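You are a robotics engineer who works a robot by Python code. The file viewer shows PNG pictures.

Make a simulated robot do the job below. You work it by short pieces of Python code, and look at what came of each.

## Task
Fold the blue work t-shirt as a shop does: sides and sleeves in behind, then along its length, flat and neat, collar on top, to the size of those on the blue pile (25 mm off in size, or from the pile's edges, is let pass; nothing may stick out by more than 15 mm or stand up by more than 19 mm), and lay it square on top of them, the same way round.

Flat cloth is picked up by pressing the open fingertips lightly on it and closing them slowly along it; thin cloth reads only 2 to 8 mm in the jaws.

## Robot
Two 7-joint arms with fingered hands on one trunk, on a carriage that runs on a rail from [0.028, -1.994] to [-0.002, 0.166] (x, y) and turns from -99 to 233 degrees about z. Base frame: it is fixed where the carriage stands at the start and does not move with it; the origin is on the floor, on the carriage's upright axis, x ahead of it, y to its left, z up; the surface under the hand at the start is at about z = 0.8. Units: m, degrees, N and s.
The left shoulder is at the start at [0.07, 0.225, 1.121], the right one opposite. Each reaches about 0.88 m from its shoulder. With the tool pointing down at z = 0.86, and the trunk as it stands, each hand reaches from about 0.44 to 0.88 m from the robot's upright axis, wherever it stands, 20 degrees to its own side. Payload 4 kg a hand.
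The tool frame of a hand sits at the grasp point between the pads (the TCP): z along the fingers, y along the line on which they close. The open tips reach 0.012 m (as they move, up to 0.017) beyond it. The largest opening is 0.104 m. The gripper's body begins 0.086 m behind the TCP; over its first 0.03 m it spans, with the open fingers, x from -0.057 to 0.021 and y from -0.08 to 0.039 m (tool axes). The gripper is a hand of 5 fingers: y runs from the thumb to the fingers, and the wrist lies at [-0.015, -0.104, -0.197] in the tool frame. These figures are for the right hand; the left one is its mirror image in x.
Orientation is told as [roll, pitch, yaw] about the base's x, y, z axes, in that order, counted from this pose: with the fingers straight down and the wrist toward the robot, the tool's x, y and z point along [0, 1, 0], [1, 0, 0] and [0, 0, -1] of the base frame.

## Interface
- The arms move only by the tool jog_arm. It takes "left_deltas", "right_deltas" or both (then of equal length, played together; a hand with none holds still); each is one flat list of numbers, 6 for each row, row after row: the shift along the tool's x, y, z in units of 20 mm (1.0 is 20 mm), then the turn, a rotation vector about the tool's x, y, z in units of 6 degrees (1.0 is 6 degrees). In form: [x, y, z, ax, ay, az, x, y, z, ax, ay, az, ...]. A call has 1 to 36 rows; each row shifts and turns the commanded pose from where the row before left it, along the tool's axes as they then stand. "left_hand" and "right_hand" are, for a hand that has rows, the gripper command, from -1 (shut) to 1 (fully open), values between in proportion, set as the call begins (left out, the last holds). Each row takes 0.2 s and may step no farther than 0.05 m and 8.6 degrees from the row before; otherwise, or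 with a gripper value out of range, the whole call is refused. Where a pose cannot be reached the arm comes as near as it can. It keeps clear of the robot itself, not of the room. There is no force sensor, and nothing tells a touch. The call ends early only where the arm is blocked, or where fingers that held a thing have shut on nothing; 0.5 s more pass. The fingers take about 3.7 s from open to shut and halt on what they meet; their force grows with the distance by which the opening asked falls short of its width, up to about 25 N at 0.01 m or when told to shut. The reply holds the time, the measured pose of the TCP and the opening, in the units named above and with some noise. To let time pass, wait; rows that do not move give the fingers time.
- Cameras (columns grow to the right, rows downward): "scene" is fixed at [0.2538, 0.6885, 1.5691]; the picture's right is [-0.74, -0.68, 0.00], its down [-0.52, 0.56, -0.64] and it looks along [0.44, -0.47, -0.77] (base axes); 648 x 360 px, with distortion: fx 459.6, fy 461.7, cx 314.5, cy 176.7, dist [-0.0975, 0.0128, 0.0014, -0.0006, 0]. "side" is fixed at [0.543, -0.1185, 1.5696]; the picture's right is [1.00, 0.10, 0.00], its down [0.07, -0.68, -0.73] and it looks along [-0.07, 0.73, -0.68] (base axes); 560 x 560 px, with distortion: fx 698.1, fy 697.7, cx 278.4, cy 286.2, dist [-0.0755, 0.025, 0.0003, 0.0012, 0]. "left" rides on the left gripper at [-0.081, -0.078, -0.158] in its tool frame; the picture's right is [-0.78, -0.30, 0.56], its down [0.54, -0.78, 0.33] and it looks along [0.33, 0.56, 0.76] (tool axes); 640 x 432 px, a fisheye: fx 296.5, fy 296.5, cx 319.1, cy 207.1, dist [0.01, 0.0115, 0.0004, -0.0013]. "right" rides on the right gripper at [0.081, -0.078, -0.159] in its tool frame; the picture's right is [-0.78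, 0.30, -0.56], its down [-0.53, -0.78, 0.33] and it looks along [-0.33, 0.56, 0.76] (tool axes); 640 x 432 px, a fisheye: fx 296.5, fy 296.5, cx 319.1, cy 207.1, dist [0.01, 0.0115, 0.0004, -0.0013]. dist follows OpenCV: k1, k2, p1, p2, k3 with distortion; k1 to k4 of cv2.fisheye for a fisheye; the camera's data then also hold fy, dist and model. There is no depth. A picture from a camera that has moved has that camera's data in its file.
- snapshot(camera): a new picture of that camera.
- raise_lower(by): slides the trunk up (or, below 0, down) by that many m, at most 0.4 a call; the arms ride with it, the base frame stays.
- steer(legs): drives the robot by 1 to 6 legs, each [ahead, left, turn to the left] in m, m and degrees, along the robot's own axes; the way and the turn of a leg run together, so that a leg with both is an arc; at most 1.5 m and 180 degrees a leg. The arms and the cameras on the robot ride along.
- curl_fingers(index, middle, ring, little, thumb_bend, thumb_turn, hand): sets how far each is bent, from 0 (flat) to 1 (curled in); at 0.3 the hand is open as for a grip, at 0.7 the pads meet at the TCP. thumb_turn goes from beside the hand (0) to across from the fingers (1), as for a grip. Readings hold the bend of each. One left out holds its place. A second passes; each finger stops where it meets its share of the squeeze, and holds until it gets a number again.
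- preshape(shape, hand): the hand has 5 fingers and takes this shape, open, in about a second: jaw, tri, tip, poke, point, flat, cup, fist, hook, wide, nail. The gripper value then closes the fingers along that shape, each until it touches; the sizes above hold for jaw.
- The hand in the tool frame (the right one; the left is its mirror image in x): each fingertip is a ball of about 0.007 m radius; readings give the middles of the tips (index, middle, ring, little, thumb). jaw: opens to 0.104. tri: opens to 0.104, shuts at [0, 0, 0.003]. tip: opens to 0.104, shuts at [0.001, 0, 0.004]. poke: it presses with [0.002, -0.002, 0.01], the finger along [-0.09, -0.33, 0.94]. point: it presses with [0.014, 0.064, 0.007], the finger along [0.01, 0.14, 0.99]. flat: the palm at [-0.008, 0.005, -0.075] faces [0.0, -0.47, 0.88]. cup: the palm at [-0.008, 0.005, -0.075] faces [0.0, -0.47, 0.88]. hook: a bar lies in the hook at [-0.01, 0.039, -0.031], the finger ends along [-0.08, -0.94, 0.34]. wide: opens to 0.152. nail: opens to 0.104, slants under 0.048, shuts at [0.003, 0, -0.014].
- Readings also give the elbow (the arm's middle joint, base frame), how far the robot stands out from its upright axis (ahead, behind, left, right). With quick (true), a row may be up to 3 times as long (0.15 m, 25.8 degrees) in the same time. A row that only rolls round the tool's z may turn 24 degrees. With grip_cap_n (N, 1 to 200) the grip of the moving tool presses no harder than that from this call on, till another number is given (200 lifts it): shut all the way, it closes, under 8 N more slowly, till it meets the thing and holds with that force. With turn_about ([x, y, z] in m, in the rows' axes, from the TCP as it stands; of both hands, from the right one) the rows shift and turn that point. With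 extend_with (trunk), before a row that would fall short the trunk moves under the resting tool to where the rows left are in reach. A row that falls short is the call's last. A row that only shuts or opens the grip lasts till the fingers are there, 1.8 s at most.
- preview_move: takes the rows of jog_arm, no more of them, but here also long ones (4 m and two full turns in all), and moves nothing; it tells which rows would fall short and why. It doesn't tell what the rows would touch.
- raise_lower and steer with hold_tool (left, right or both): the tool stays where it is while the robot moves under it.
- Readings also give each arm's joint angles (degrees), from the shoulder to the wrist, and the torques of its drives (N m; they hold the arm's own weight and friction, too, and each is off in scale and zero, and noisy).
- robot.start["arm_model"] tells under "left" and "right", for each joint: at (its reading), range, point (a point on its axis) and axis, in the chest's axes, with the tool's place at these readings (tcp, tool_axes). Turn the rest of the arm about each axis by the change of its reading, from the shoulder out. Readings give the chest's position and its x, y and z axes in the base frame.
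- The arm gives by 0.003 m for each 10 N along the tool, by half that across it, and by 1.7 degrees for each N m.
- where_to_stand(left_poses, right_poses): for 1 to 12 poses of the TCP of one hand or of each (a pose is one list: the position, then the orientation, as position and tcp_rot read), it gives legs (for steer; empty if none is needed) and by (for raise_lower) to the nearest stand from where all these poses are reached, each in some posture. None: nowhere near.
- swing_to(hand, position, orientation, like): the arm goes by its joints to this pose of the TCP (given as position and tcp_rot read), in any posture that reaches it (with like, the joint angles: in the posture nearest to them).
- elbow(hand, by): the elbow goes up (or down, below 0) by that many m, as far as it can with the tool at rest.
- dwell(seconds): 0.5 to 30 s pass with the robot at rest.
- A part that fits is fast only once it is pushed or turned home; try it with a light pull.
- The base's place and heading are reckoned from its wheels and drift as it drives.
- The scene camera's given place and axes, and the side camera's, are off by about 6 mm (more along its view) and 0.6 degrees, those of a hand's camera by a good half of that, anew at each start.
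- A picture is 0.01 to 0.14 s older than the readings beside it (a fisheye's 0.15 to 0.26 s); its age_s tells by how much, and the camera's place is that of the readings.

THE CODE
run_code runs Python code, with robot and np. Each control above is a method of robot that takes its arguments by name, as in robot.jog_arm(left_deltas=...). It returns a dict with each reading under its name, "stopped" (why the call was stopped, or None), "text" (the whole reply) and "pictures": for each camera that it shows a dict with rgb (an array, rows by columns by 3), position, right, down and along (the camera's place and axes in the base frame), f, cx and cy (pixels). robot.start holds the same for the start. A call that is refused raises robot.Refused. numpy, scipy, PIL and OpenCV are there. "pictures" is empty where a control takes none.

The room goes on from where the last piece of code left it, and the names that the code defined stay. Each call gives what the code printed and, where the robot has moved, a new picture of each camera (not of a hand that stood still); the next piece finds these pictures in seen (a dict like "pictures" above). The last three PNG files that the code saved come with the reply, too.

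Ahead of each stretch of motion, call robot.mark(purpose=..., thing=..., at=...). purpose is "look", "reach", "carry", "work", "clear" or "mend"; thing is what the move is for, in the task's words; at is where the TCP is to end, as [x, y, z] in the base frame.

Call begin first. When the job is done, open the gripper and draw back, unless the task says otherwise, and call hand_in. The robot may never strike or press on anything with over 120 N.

Request:
begin()

```text
The code runs in /workdir/runs/start0.
time: 0.0
left_position: [0.3401, 0.5242, 1.1043]
left_tcp_rot: [0.0, 0.0, 0.0]
left_grip_width: 0.1037
left_shape: jaw
left_bend: [0.3, 0.3, 0.3, 0.3, 0.3, 0.97]
left_fingertips: [[-0.006, 0.058, 0.0025], [0.0105, 0.0589, 0.0041], [0.0278, 0.0596, -0.0004], [0.0434, 0.0571, -0.0192], [0.0006, -0.0598, 0.0016]]
left_joint angles: [-49.0, 73.8, 95.0, 112.9, 92.4, -98.5, 6.8]
left_joint torques: [2.35, 10.44, 4.96, -0.62, -0.2, 0.7, 0.2]
left_elbow: [0.012, 0.557, 1.073]
right_position: [0.5536, 0.101, 1.0765]
right_tcp_rot: [0.0, 0.0, 0.0]
right_grip_width: 0.1037
right_shape: jaw
right_bend: [0.3, 0.3, 0.3, 0.3, 0.3, 0.97]
right_fingertips: [[0.0052, 0.0575, 0.0033], [-0.0113, 0.0585, 0.0044], [-0.0281, 0.0581, 0.0001], [-0.0425, 0.0572, -0.0191], [-0.0003, -0.0587, 0.0019]]
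right_joint angles: [100.9, 2.5, -76.6, 85.1, -117.3, 98.7, -102.6]
right_joint torques: [18.89, 1.5, 7.24, -1.12, -0.59, -0.09, -0.02]
right_elbow: [0.403, -0.22, 1.19]
trunk travel left (down, up): [-0.616, 0.324]
robot x, y, heading: [-0.0007, 0.0022, 0.2]
stands out: [0.63, 0.23, 0.61, 2.22]
chest position: [-0.0, 0.0, 1.1208]
chest axes: [[1.0, 0.0, 0.0], [0.0, 1.0, 0.0], [0.0, 0.0, 1.0]]
at 0 s; pictures: scene, right, left, side
```

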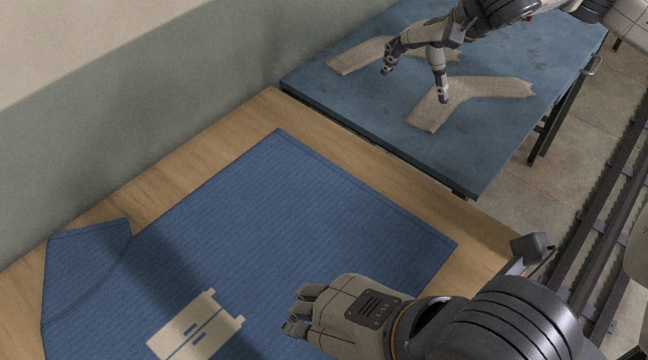

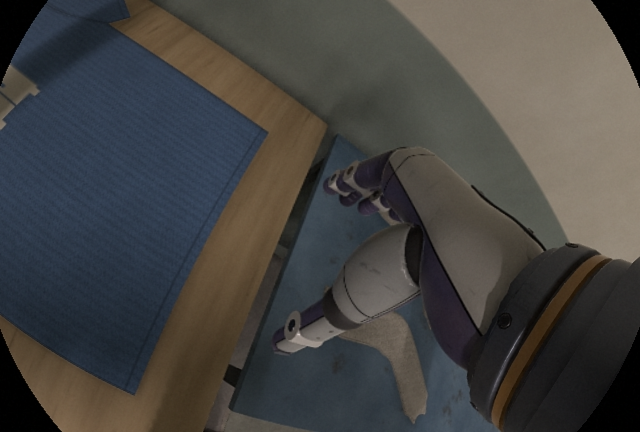

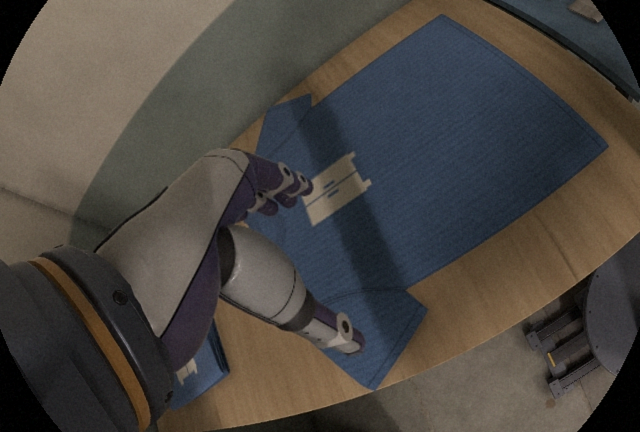

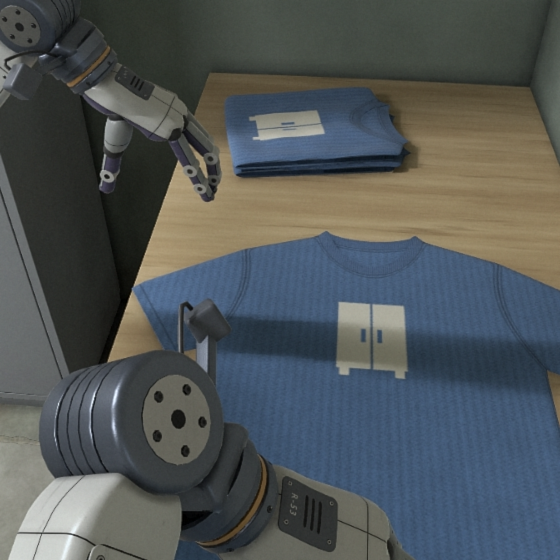

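```python
import cv2, json, os
from PIL import Image
S=robot.start
print(S.keys())
for k,v in S.items():
    if k not in('pictures','text'): print(k, v)
for c,p in S['pictures'].items():
    print(c,{k:(v if k!='rgb' else v.shape) for k,v in p.items()})
    Image.fromarray(p['rgb']).save(f'start_{c}.png')
print(os.getcwd(), os.listdir('.'))
def up(rgb,name,s=2,box=None):
    im=Image.fromarray(rgb)
    if box: im=im.crop(box)
    im=im.resize((int(im.width*s),int(im.height*s)),Image.BICUBIC); im.save(name)
up(S['pictures']['side']['rgb'],'a.png',2)
up(S['pictures']['scene']['rgb'],'b.png',2)
up(S['pictures']['left']['rgb'],'c.png',2)
```

```text
dict_keys(['stopped', 'text', 'time', 'left_position', 'left_tcp_rot', 'left_grip_width', 'left_shape', 'left_bend', 'left_fingertips', 'left_joint angles', 'left_joint torques', 'left_elbow', 'right_position', 'right_tcp_rot', 'right_grip_width', 'right_shape', 'right_bend', 'right_fingertips', 'right_joint angles', 'right_joint torques', 'right_elbow', 'trunk travel left (down, up)', 'robot x, y, heading', 'stands out', 'chest position', 'chest axes', 'pictures', 'arm_model'])
stopped None
time 0.0
left_position [0.3401, 0.5242, 1.1043]
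left_tcp_rot [0.0, 0.0, 0.0]
left_grip_width 0.1037
left_shape jaw
left_bend [0.3, 0.3, 0.3, 0.3, 0.3, 0.97]
left_fingertips [[-0.006, 0.058, 0.0025], [0.0105, 0.0589, 0.0041], [0.0278, 0.0596, -0.0004], [0.0434, 0.0571, -0.0192], [0.0006, -0.0598, 0.0016]]
left_joint angles [-49.0, 73.8, 95.0, 112.9, 92.4, -98.5, 6.8]
left_joint torques [2.35, 10.44, 4.96, -0.62, -0.2, 0.7, 0.2]
left_elbow [0.012, 0.557, 1.073]
right_position [0.5536, 0.101, 1.0765]
right_tcp_rot [0.0, 0.0, 0.0]
right_grip_width 0.1037
right_shape jaw
right_bend [0.3, 0.3, 0.3, 0.3, 0.3, 0.97]
right_fingertips [[0.0052, 0.0575, 0.0033], [-0.0113, 0.0585, 0.0044], [-0.0281, 0.0581, 0.0001], [-0.0425, 0.0572, -0.0191], [-0.0003, -0.0587, 0.0019]]
right_joint angles [100.9, 2.5, -76.6, 85.1, -117.3, 98.7, -102.6]
right_joint torques [18.89, 1.5, 7.24, -1.12, -0.59, -0.09, -0.02]
right_elbow [0.403, -0.22, 1.19]
trunk travel left (down, up) [-0.616, 0.324]
robot x, y, heading [-0.0007, 0.0022, 0.2]
stands out [0.63, 0.23, 0.61, 2.22]
chest position [-0.0, 0.0, 1.1208]
chest axes [[1.0, 0.0, 0.0], [0.0, 1.0, 0.0], [0.0, 0.0, 1.0]]
arm_model {'left': {'at': [-49.04, 73.83, 94.97, 112.9, 92.41, -98.49, 6.82], 'range': [[-66.0, 170.0], [-23.0, 147.0], [-147.0, 147.0], [2.0, 144.0], [-164.0, 164.0], [-115.0, 115.0], [-172.0, 172.0]], 'point': [[0.07, 0.155, 0.0], [0.07, 0.225, 0.0], [0.0485, 0.323, -0.0186], [0.0118, 0.5571, -0.0482], [0.0843, 0.5649, 0.0264], [0.2355, 0.5392, 0.1807], [0.2686, 0.5392, 0.1368]], 'axis': [[0.0, -1.0, 0.0], [0.6555, 0.0, -0.7552], [0.2104, -0.9604, 0.1826], [0.7159, 0.0241, -0.6978], [-0.6951, 0.1181, -0.7091], [-0.0953, -0.9929, -0.0719], [-0.6021, 0.0, 0.7984]], 'slides': [False, False, False, False, False, False, False], 'tcp': [0.34, 0.5242, -0.0165], 'tool_axes': [[0.0006, 1.0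, 0.0004], [1.0, -0.0006, 0.0003], [0.0003, 0.0004, -1.0]]}, 'right': {'at': [100.94, 2.47, -76.58, 85.06, -117.31, 98.7, -102.62], 'range': [[-66.0, 170.0], [-23.0, 147.0], [-147.0, 147.0], [2.0, 144.0], [-164.0, 164.0], [-115.0, 115.0], [-172.0, 172.0]], 'point': [[0.07, -0.155, 0.0], [0.07, -0.225, 0.0], [0.17, -0.2294, 0.0193], [0.4034, -0.2202, 0.0692], [0.4313, -0.124, 0.0983], [0.4491, 0.0859, 0.153], [0.4822, 0.0859, 0.109]], 'axis': [[0.0, -1.0, 0.0], [0.1898, 0.0, -0.9818], [0.9809, -0.043, 0.1896], [-0.1944, -0.2319, 0.9531], [0.0815, 0.9645, 0.2513], [-0.7793, 0.2188, -0.5871], [0.6018, 0.0004, -0.7986]], 'slides': [False, False, False, False, False, False, False], 'tcp': [0.5535, 0.101, -0.0443], 'tool_axes': [[0.0001, 1.0, 0.0006], [1.0, -0.0001, 0.0], [0.0, 0.0006, -1.0]]}}
scene {'position': array([0.2538, 0.6885, 1.5691]), 'right': array([-0.7353, -0.6777,  0.    ]), 'down': array([-0.5191,  0.5633, -0.6428]), 'along': array([ 0.4357, -0.4727, -0.766 ]), 'f': 459.6, 'cx': 314.5, 'cy': 176.7, 'fy': 461.7, 'dist': array([-0.0975,  0.0128,  0.0014, -0.0006,  0.    ]), 'model': 'radial', 'age_s': 0.089, 'rgb': (360, 648, 3)}
right {'position': array([0.4762, 0.1821, 1.2344]), 'right': array([ 0.2944, -0.7774,  0.5557]), 'down': array([-0.7771, -0.5333, -0.3343]), 'along': array([ 0.5562, -0.3334, -0.7612]), 'f': 296.5, 'cx': 319.1, 'cy': 207.1, 'fy': 296.5, 'dist': array([ 0.01  ,  0.0115,  0.0004, -0.0013]), 'model': 'fisheye', 'age_s': 0.188, 'rgb': (432, 640, 3)}
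left {'position': array([0.2616, 0.4436, 1.263 ]), 'right': array([-0.2966, -0.7746, -0.5586]), 'down': array([-0.7753,  0.5369, -0.3328]), 'along': array([ 0.5576,  0.3343, -0.7598]), 'f': 296.5, 'cx': 319.1, 'cy': 207.1, 'fy': 296.5, 'dist': array([ 0.01  ,  0.0115,  0.0004, -0.0013]), 'model': 'fisheye', 'age_s': 0.224, 'rgb': (432, 640, 3)}
side {'position': array([ 0.543 , -0.1185,  1.5696]), 'right': array([0.9952, 0.0979, 0.    ]), 'down': array([ 0.0669, -0.6796, -0.7305]), 'along': array([-0.0715,  0.727 , -0.6829]), 'f': 698.1, 'cx': 278.4, 'cy': 286.2, 'fy': 697.7, 'dist': array([-0.0755,  0.025 ,  0.0003,  0.0012,  0.    ]), 'model': 'radial', 'age_s': 0.104, 'rgb': (560, 560, 3)}
/workdir/runs/start0 ['start_scene.png', 'start_side.png', 'now.json', '.link', '.new', '.mark', '.shown', 'start_right.png', 'printed.txt', 'start_left.png', 'pics']
at 0 s; pictures: a.png, b.png, c.png
```

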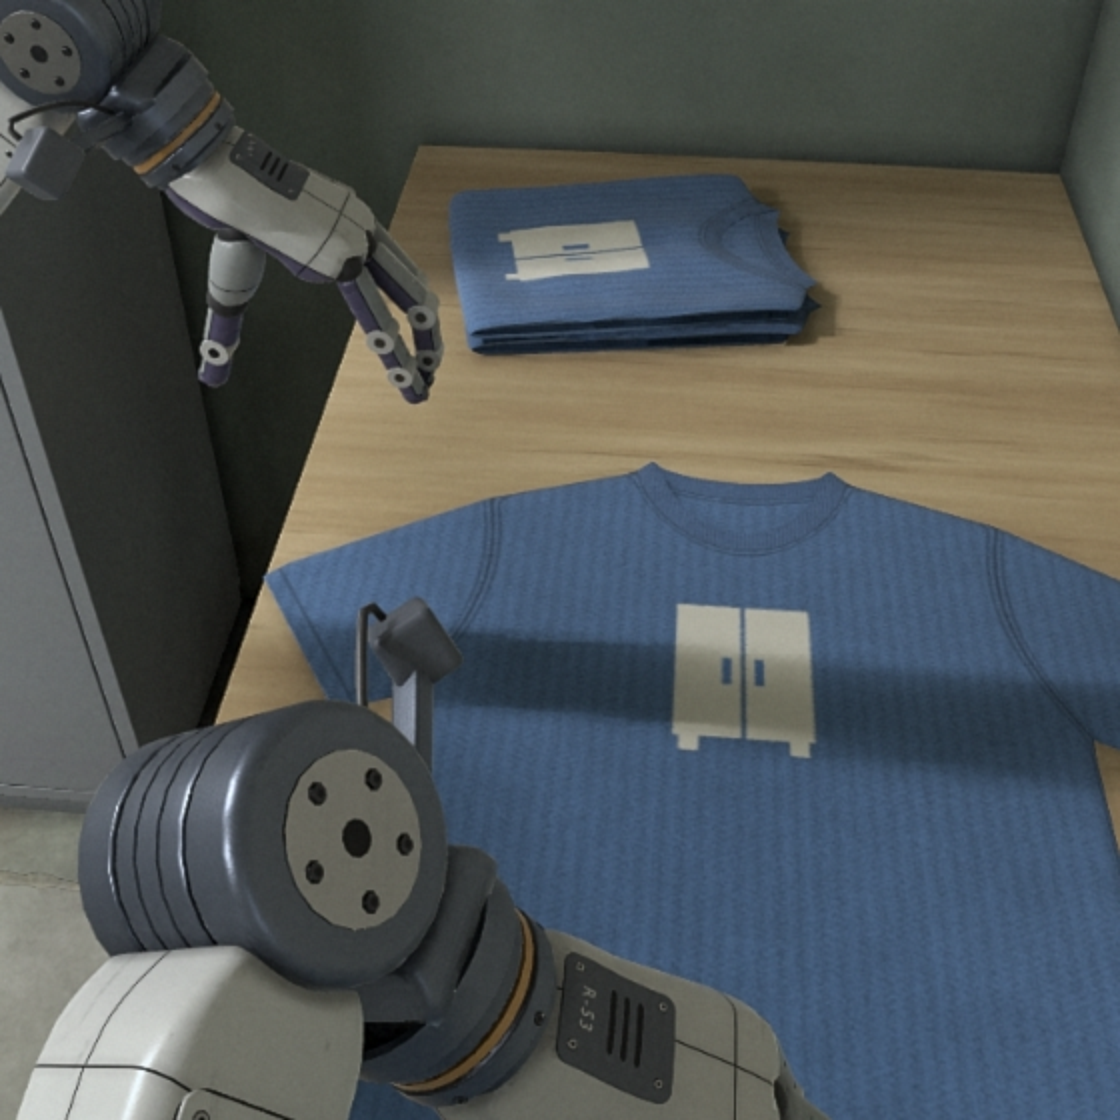

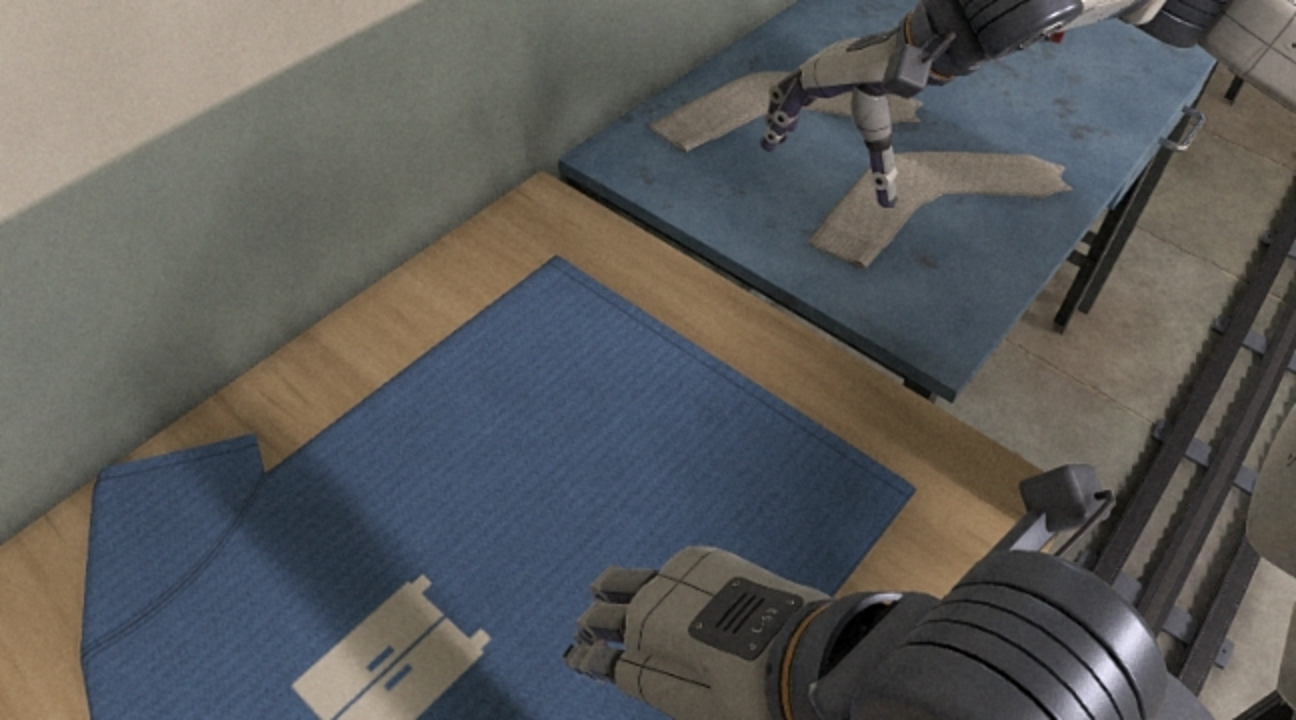

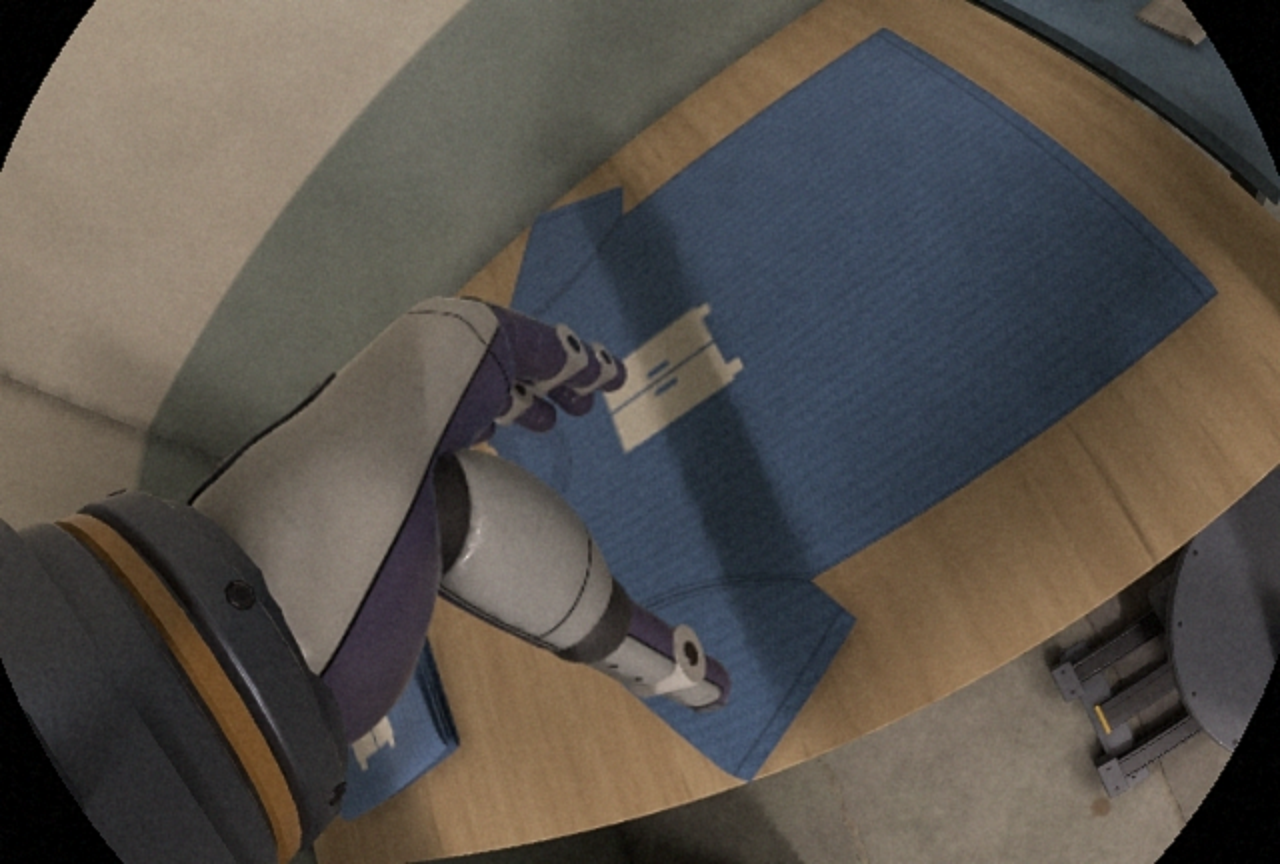

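```python
def camR(p): return np.stack([p['right'],p['down'],p['along']])  # rows: world->cam
def Kmat(p): return np.array([[p['f'],0,p['cx']],[0,p.get('fy',p['f']),p['cy']],[0,0,1.]])
def proj(p,P):
    P=np.asarray(P,float).reshape(-1,3)
    c=(P-p['position'])@camR(p).T
    d=np.array(p['dist'])
    if p['model']=='fisheye':
        r=np.hypot(c[:,0],c[:,1]); th=np.arctan2(r,c[:,2])
        thd=th*(1+d[0]*th**2+d[1]*th**4+d[2]*th**6+d[3]*th**8)
        x=c[:,0]/np.maximum(r,1e-9)*thd; y=c[:,1]/np.maximum(r,1e-9)*thd
        bad=th>1.4
    else:
        x=c[:,0]/c[:,2]; y=c[:,1]/c[:,2]; r2=x*x+y*y
        bad=(c[:,2]<=0)|(r2>1.2)
        k=1+d[0]*r2+d[1]*r2**2+d[4]*r2**3
        x,y=x*k+2*d[2]*x*y+d[3]*(r2+2*x*x), y*k+d[2]*(r2+2*y*y)+2*d[3]*x*y
    uv=np.stack([x*p['f']+p['cx'],y*p.get('fy',p['f'])+p['cy']],1)
    uv[bad]=-1000
    return uv
def ray(p,uv):
    uv=np.asarray(uv,float).reshape(-1,1,2)
    if p['model']=='fisheye':
        d=np.array(p['dist'])
        x=(uv[:,0,0]-p['cx'])/p['f']; y=(uv[:,0,1]-p['cy'])/p['fy']; thd=np.hypot(x,y); th=thd.copy()
        for i in range(20): th=thd/(1+d[0]*th**2+d[1]*th**4+d[2]*th**6+d[3]*th**8)
        c=np.stack([x/np.maximum(thd,1e-9)*np.sin(th),y/np.maximum(thd,1e-9)*np.sin(th),np.cos(th)],1)
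    else:
        n=cv2.undistortPoints(uv,Kmat(p),np.array(p['dist']))[:,0]
        c=np.c_[n,np.ones(len(n))]
    w=c@camR(p); return w/np.linalg.norm(w,axis=1,keepdims=True)
def onz(p,uv,z):
    r=ray(p,uv); t=(z-p['position'][2])/r[:,2]
    return p['position']+r*t[:,None]
def tri(obs):
    A=np.zeros((3,3));b=np.zeros(3);rs=[]
    for p,uv in obs:
        r=ray(p,uv)[0];M=np.eye(3)-np.outer(r,r);A+=M;b+=M@p['position'];rs.append((M,p['position']))
    X=np.linalg.solve(A,b)
    return X,[round(float(np.linalg.norm(M@(X-o))),4) for M,o in rs]
def ortho(p,z,xr=(0.1,1.15),yr=(-0.1,1.25),res=0.00125,name=None,grid=0.1,gain=1.0):
    # picture: up=+x, left=+y
    xs=np.arange(xr[1],xr[0],-res); ys=np.arange(yr[1],yr[0],-res)
    X,Y=np.meshgrid(xs,ys,indexing='ij')
    uv=proj(p,np.stack([X.ravel(),Y.ravel(),np.full(X.size,z)],1)).astype(np.float32)
    im=cv2.remap(p['rgb'],uv[:,0].reshape(X.shape),uv[:,1].reshape(X.shape),cv2.INTER_CUBIC)
    im=np.clip(im.astype(float)*gain,0,255).astype(np.uint8)
    if grid:
        ov=im.copy()
        for x in np.arange(np.ceil(xr[0]/grid)*grid,xr[1],grid):
            r=int(round((xr[1]-x)/res)); cv2.line(ov,(0,r),(im.shape[1],r),(255,255,0),1)
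        for y in np.arange(np.ceil(yr[0]/grid)*grid,yr[1],grid):
            c=int(round((yr[1]-y)/res)); cv2.line(ov,(c,0),(c,im.shape[0]),(255,255,0),1)
        im=cv2.addWeighted(ov,0.35,im,0.65,0)
        for x in np.arange(np.ceil(xr[0]/grid)*grid,xr[1],grid):
            r=int(round((xr[1]-x)/res)); cv2.putText(im,f'x{x:.2f}',(2,r-2),0,0.4,(255,255,255),1)
        for y in np.arange(np.ceil(yr[0]/grid)*grid,yr[1],grid):
            c=int(round((yr[1]-y)/res)); cv2.putText(im,f'y{y:.2f}',(c+2,12),0,0.4,(255,255,255),1)
    if name: Image.fromarray(im).save(name)
    return im
P0=S['pictures']
h=lambda u,v:(u/2-0.25,v/2-0.25)
pts={'hem far':[('scene',h(556,256)),('left',h(883,28)),('right',(267,132))],
'hem near':[('scene',h(915,490)),('left',h(1217,293)),('right',(134,394))],
'print top near':[('side',h(677,603)),('left',h(626,452))],
'print top far':[('side',h(808,612)),('scene',h(292,686))],
'print foot far':[('side',h(810,758)),('scene',h(424,574)),('left',h(706,304))],
'print foot near':[('side',h(679,750)),('scene',h(490,640)),('left',h(743,368))],
'near sleeve tip':[('side',h(265,577)),('left',h(749,780))],
'far sleeve low':[('scene',h(256,435)),('left',h(622,187)),('right',(130,16))],
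'table corner':[('scene',h(543,171)),('right',(327,124))],
}
for k,o in pts.items():
    X,e=tri([(P0[c],uv) for c,uv in o]); print(k,X.round(4),e)
for c in ['side','scene','left']: ortho(P0[c],0.8,name=f'o_{c}.png',gain=1.3)
```

```text
hem far [0.8659 0.1547 0.8032] [0.0086, 0.0056, 0.0031]
hem near [0.3731 0.1437 0.7949] [0.0057, 0.0052, 0.0007]
print top near [0.5611 0.6666 0.8121] [0.0029, 0.0029]
print top far [0.6611 0.6815 0.7918] [0.0031, 0.0031]
print foot far [0.6601 0.5309 0.799 ] [0.0023, 0.0072, 0.0077]
print foot near [0.5683 0.5306 0.7975] [0.0028, 0.0072, 0.0085]
near sleeve tip [0.2352 0.6636 0.8117] [0.0035, 0.0035]
far sleeve low [0.9124 0.5504 0.805 ] [0.0125, 0.0062, 0.0064]
table corner [1.0033 0.0483 0.7919] [0.0062, 0.0062]
at 0 s; pictures: o_side.png, o_scene.png, o_left.png
```

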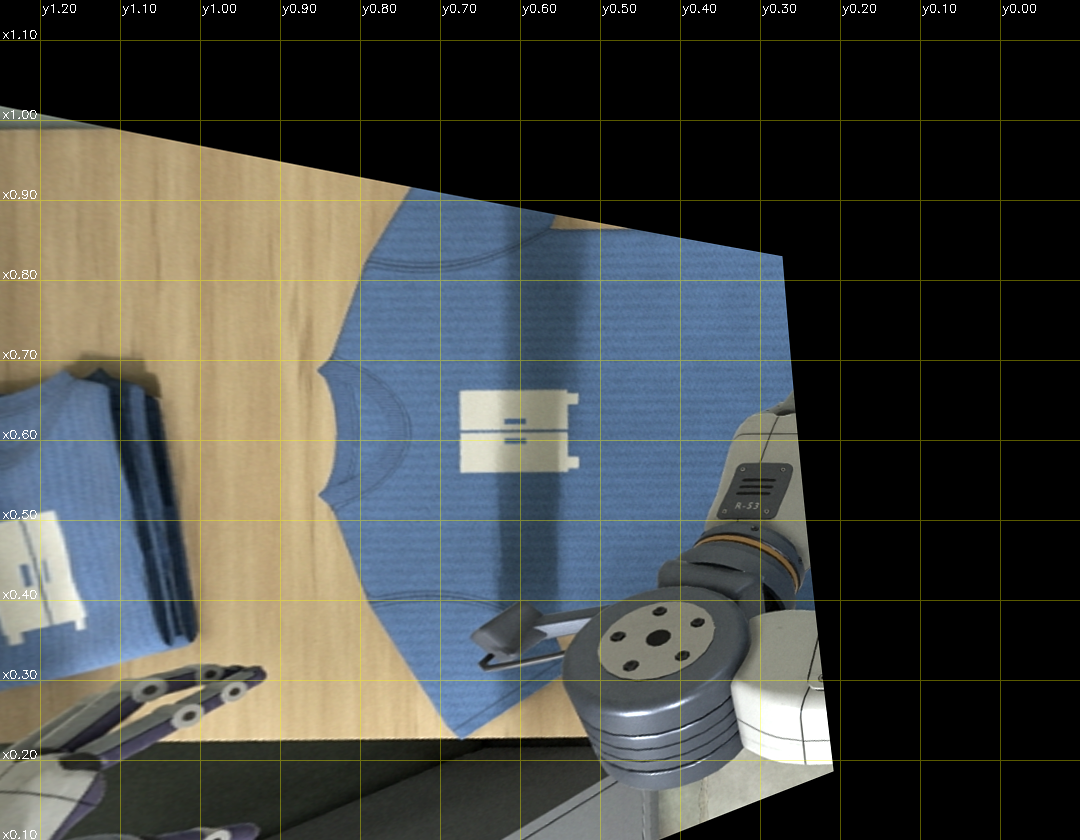

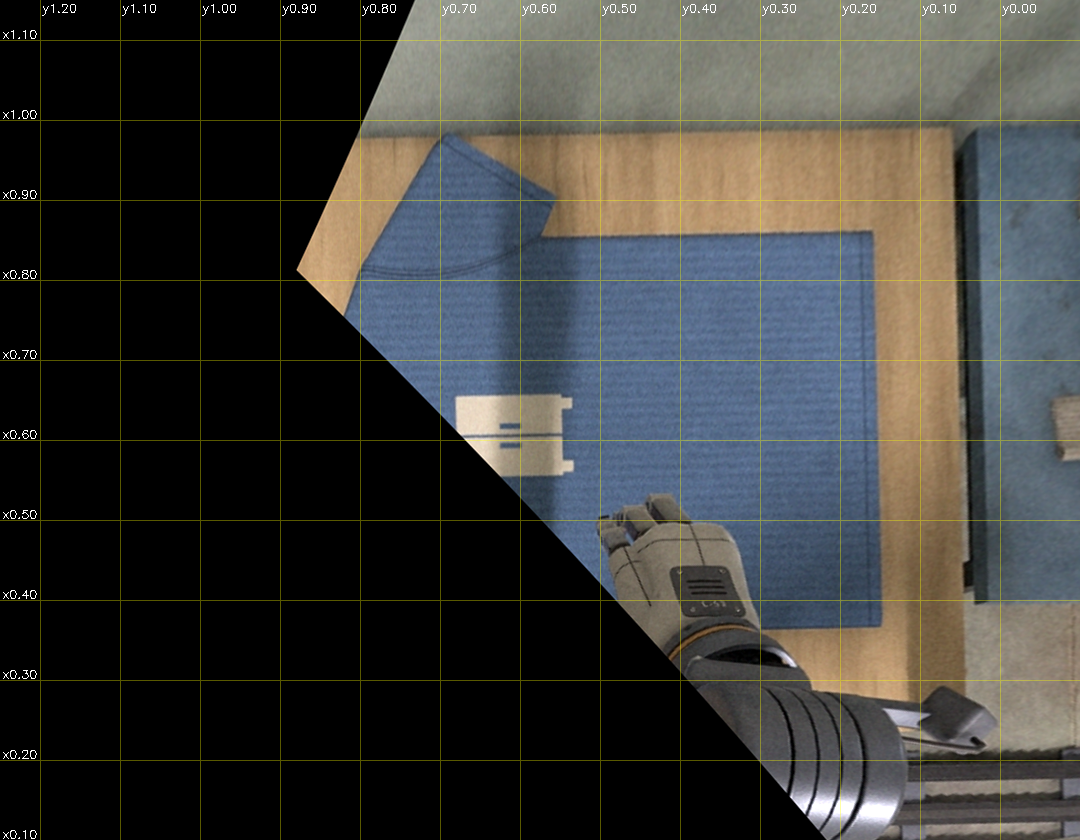

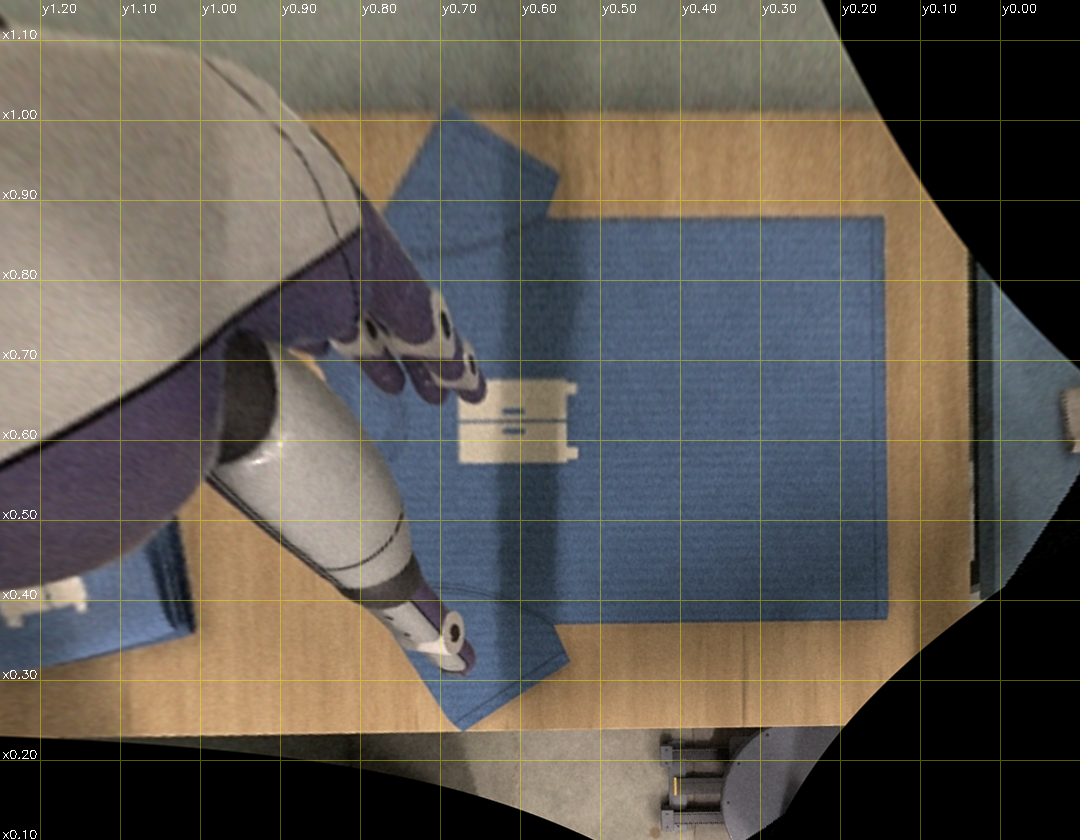

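```python
import time, shutil
print(os.cpu_count(), shutil.which('gcc'), shutil.which('cc'))
def avgsnap(cam,n=6):
    ims=[];p=None
    for i in range(n):
        r=robot.snapshot(camera=cam); p=r['pictures'][cam]; ims.append(p['rgb'].astype(float))
    q=dict(p); q['rgb']=np.clip(np.mean(ims,0)+0.5,0,255).astype(np.uint8); return q
A0={c:avgsnap(c) for c in ['side','scene','left','right']}
def zoom(p,box,s,name,gain=1.3,grid=10):
    im=np.clip(p['rgb'].astype(float)*gain,0,255).astype(np.uint8)[box[1]:box[3],box[0]:box[2]]
    im=cv2.resize(im,None,fx=s,fy=s,interpolation=cv2.INTER_CUBIC)
    if grid:
        for u in range(-(-box[0]//grid)*grid,box[2],grid):
            c=int((u-box[0]+0.5)*s); cv2.line(im,(c,0),(c,6),(255,255,0),1)
            if u%(2*grid)==0: cv2.putText(im,str(u),(c-10,18),0,0.4,(255,255,0),1)
        for v in range(-(-box[1]//grid)*grid,box[3],grid):
            c=int((v-box[1]+0.5)*s); cv2.line(im,(0,c),(6,c),(255,255,0),1)
            if v%(2*grid)==0: cv2.putText(im,str(v),(8,c+4),0,0.4,(255,255,0),1)
    Image.fromarray(im).save(name)
zoom(A0['side'],(200,65,440,195),6,'a.png',1.4)
zoom(A0['left'],(140,300,260,420),8,'b.png',2.0)
ortho(A0['side'],0.845,xr=(0.2,0.8),yr=(0.9,1.45),res=0.0006,name='c.png',grid=0.05,gain=1.3)
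for pose in ([0.48,1.14,0.87,0,0,0],[0.48,1.14,0.87,0,-60,64],[0.345,1.01,0.87,0,0,64],[0.5,1.04,0.87,0,-60,64]):
    try: print(pose, robot.where_to_stand(left_poses=[pose])['text'])
    except Exception as e: print(e)
```

```text
2 None None
[0.48, 1.14, 0.87, 0, 0, 0] legs: None
by: None
[0.48, 1.14, 0.87, 0, -60, 64] legs: None
by: None
[0.345, 1.01, 0.87, 0, 0, 64] legs: [[-0.0023, 0.1661, 0.0]]
by: 0.0
[0.5, 1.04, 0.87, 0, -60, 64] legs: [[-0.0023, 0.1661, 0.0]]
by: -0.2
at 0 s; pictures: scene, side, a.png, b.png, c.png
```

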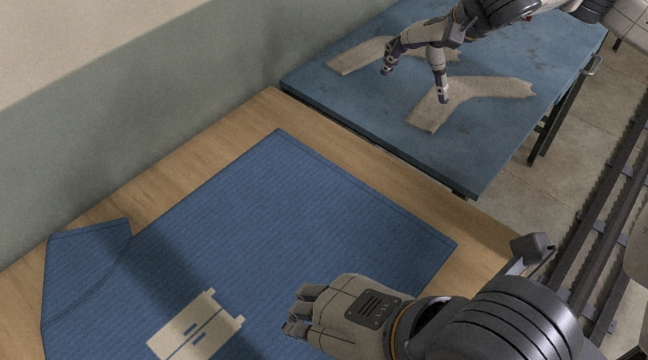

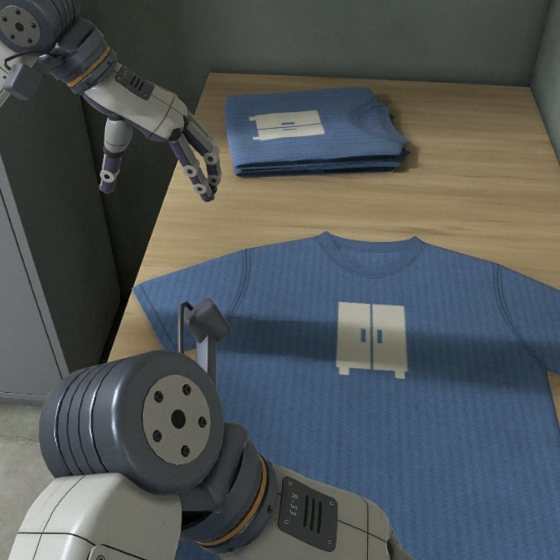

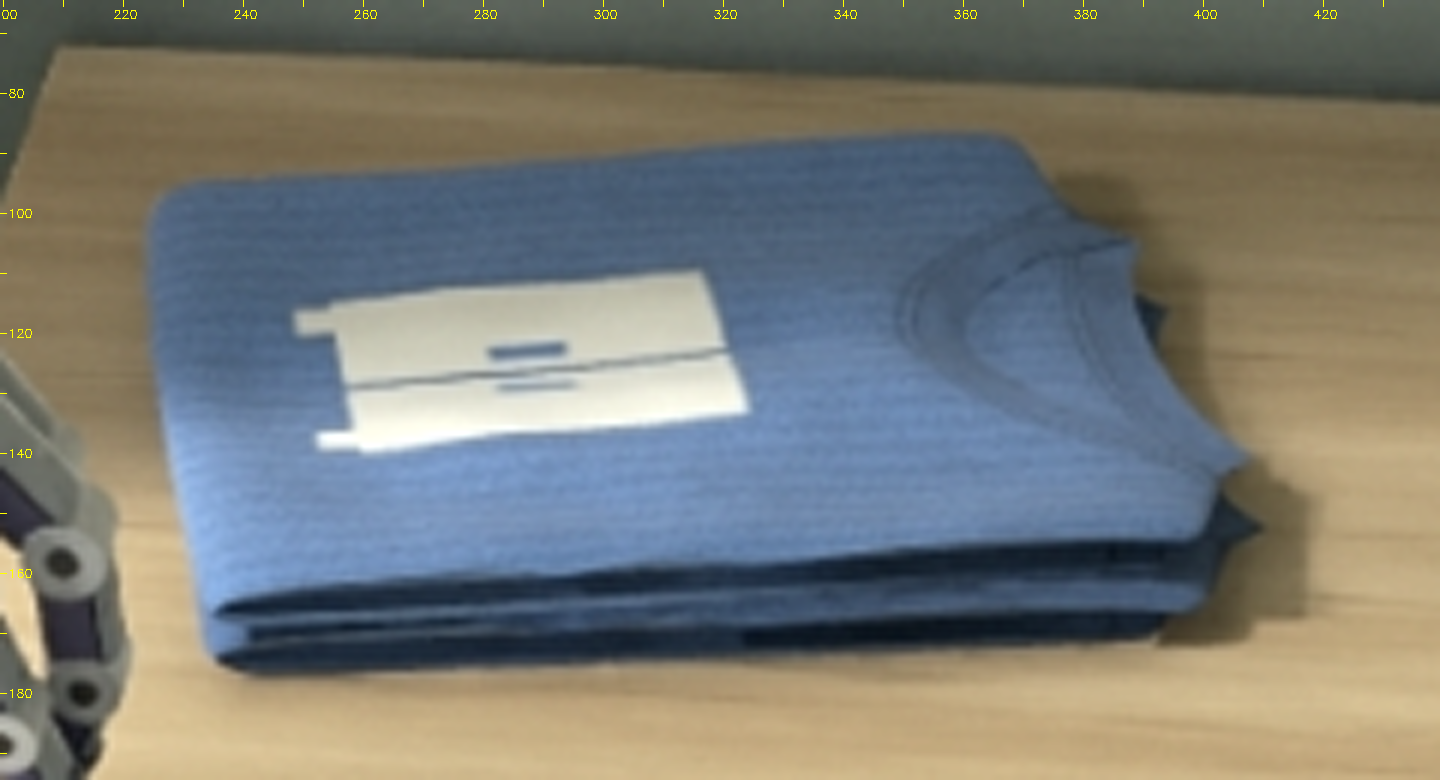

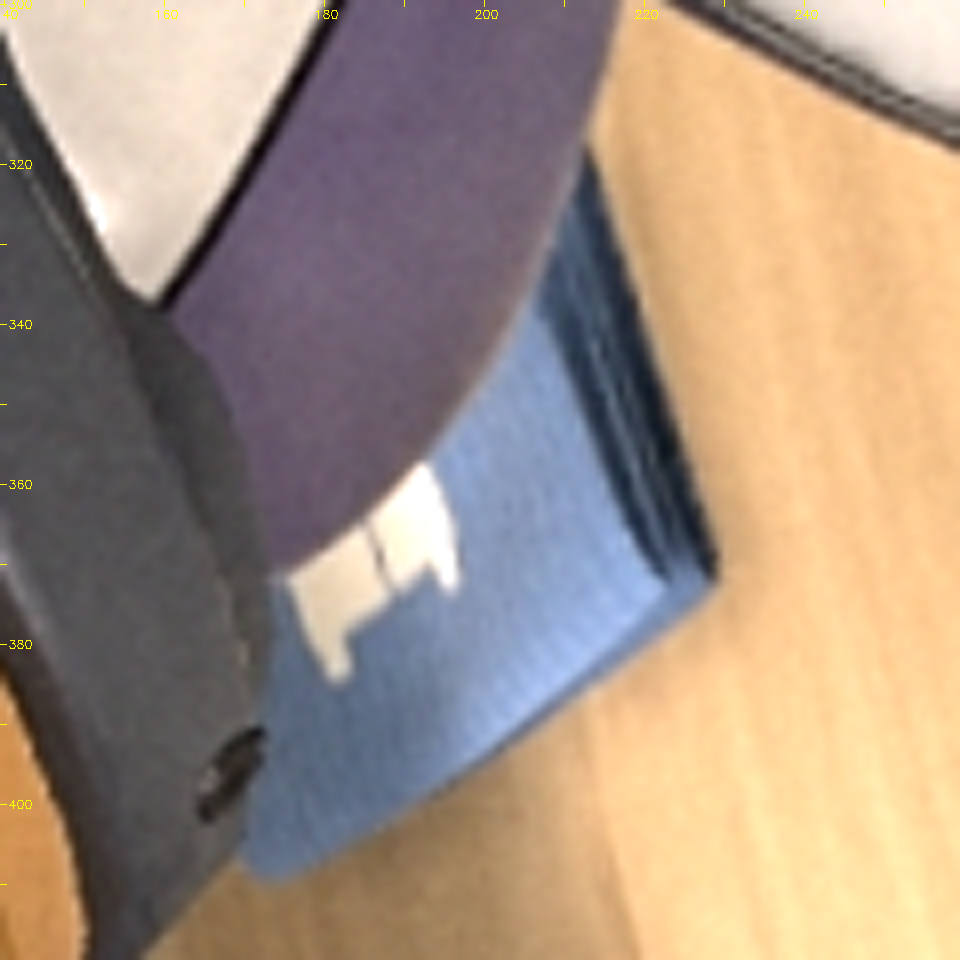

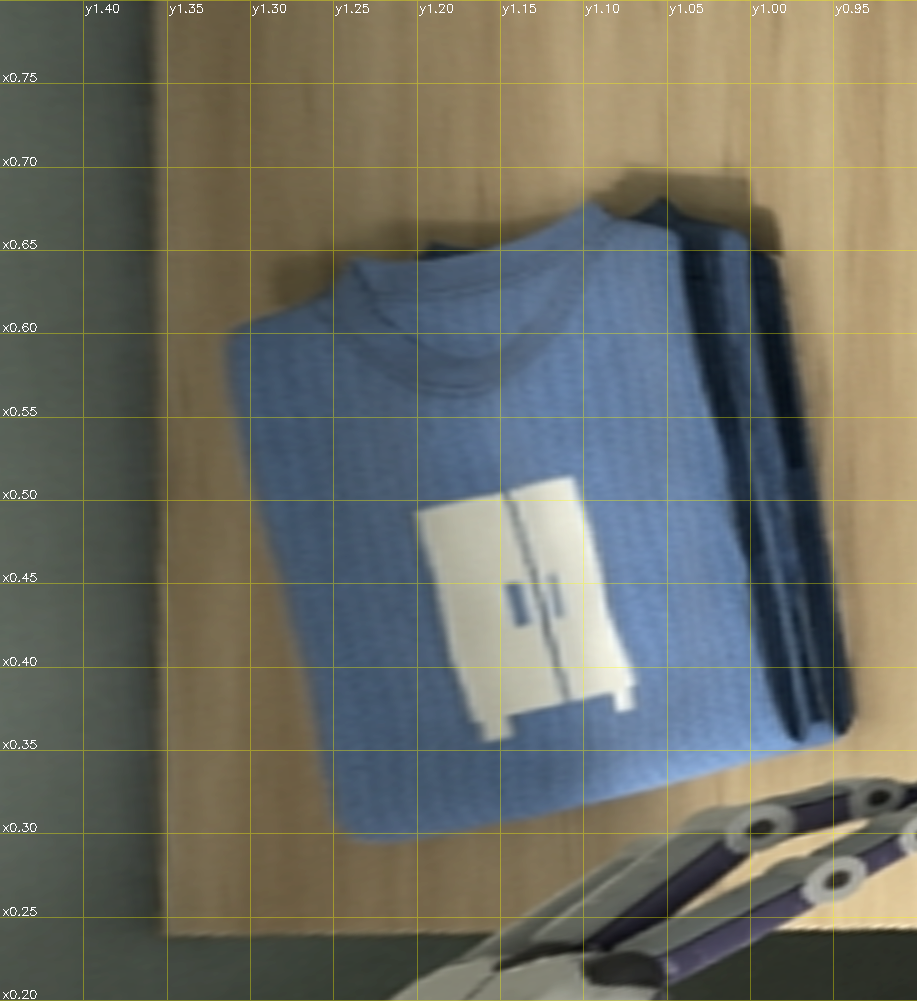

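```python
def sheet(p,pts,name,r=12,s=12,gain=1.6,cols=5):
    tiles=[]
    for k,(u,v) in pts.items():
        M=np.array([[s,0,r*s-u*s],[0,s,r*s-v*s]],float)
        t=cv2.warpAffine(np.clip(p['rgb']*gain,0,255).astype(np.uint8),M,(2*r*s,2*r*s),flags=cv2.INTER_CUBIC)
        cv2.circle(t,(r*s,r*s),3,(255,0,0),1)
        cv2.putText(t,f'{k} {u:.1f},{v:.1f}',(3,14),0,0.45,(255,255,0),1)
        t[-1,:]=255;t[:,-1]=255
        tiles.append(t)
    while len(tiles)%cols: tiles.append(np.zeros_like(tiles[0]))
    Image.fromarray(np.vstack([np.hstack(tiles[i:i+cols]) for i in range(0,len(tiles),cols)])).save(name)
obs={'side':{'ptn':h(677,603),'ptf':h(808,612),'pfn':h(678,750),'pff':h(810,758),'sntip':h(265,577),'cn':h(653,462),'cf':h(831,472),'apf':h(1094,741),'shn':h(494,497),'shf':h(996,527),'tfl':h(420,145),'pilefn':(252,139),'pileff':(248.5,117)},
'scene':{'ptf':h(292,686),'pfn':h(490,640),'pff':h(424,574),'hf':h(556,256),'hn':h(915,490),'sflow':h(256,435),'sftip':h(101,470),'apf':h(265,472),'shf':h(82,660),'tc':h(543,171)},
'left':{'ptn':h(626,452),'pfn':h(743,368),'pff':h(706,304),'hf':h(883,28),'hn':h(1217,293),'sflow':h(622,187),'sftip':h(541,213),'apf':h(622,213),'sntip':h(749,780),'snlow':h(855,619),'apn':h(812,580),'pilefn':(196,373.5),'pileff':(181.5,385)},
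'right':{'hf':(267,132),'hn':(134,394),'sflow':(130,16),'apf':(110,23),'tc':(327,124),'pff':(37,85),'pfn':(3,128)}}
sheet(A0['side'],obs['side'],'a.png');sheet(A0['scene'],obs['scene'],'b.png')
sheet(A0['left'],obs['left'],'c1.png',gain=2.0);sheet(A0['right'],obs['right'],'c2.png',gain=2.0)
Image.fromarray(np.vstack([np.array(Image.open('c1.png')),np.array(Image.open('c2.png'))])).save('c.png')
os.remove('c1.png');os.remove('c2.png')
```

```text
at 0 s; pictures: a.png, b.png, c.png
```

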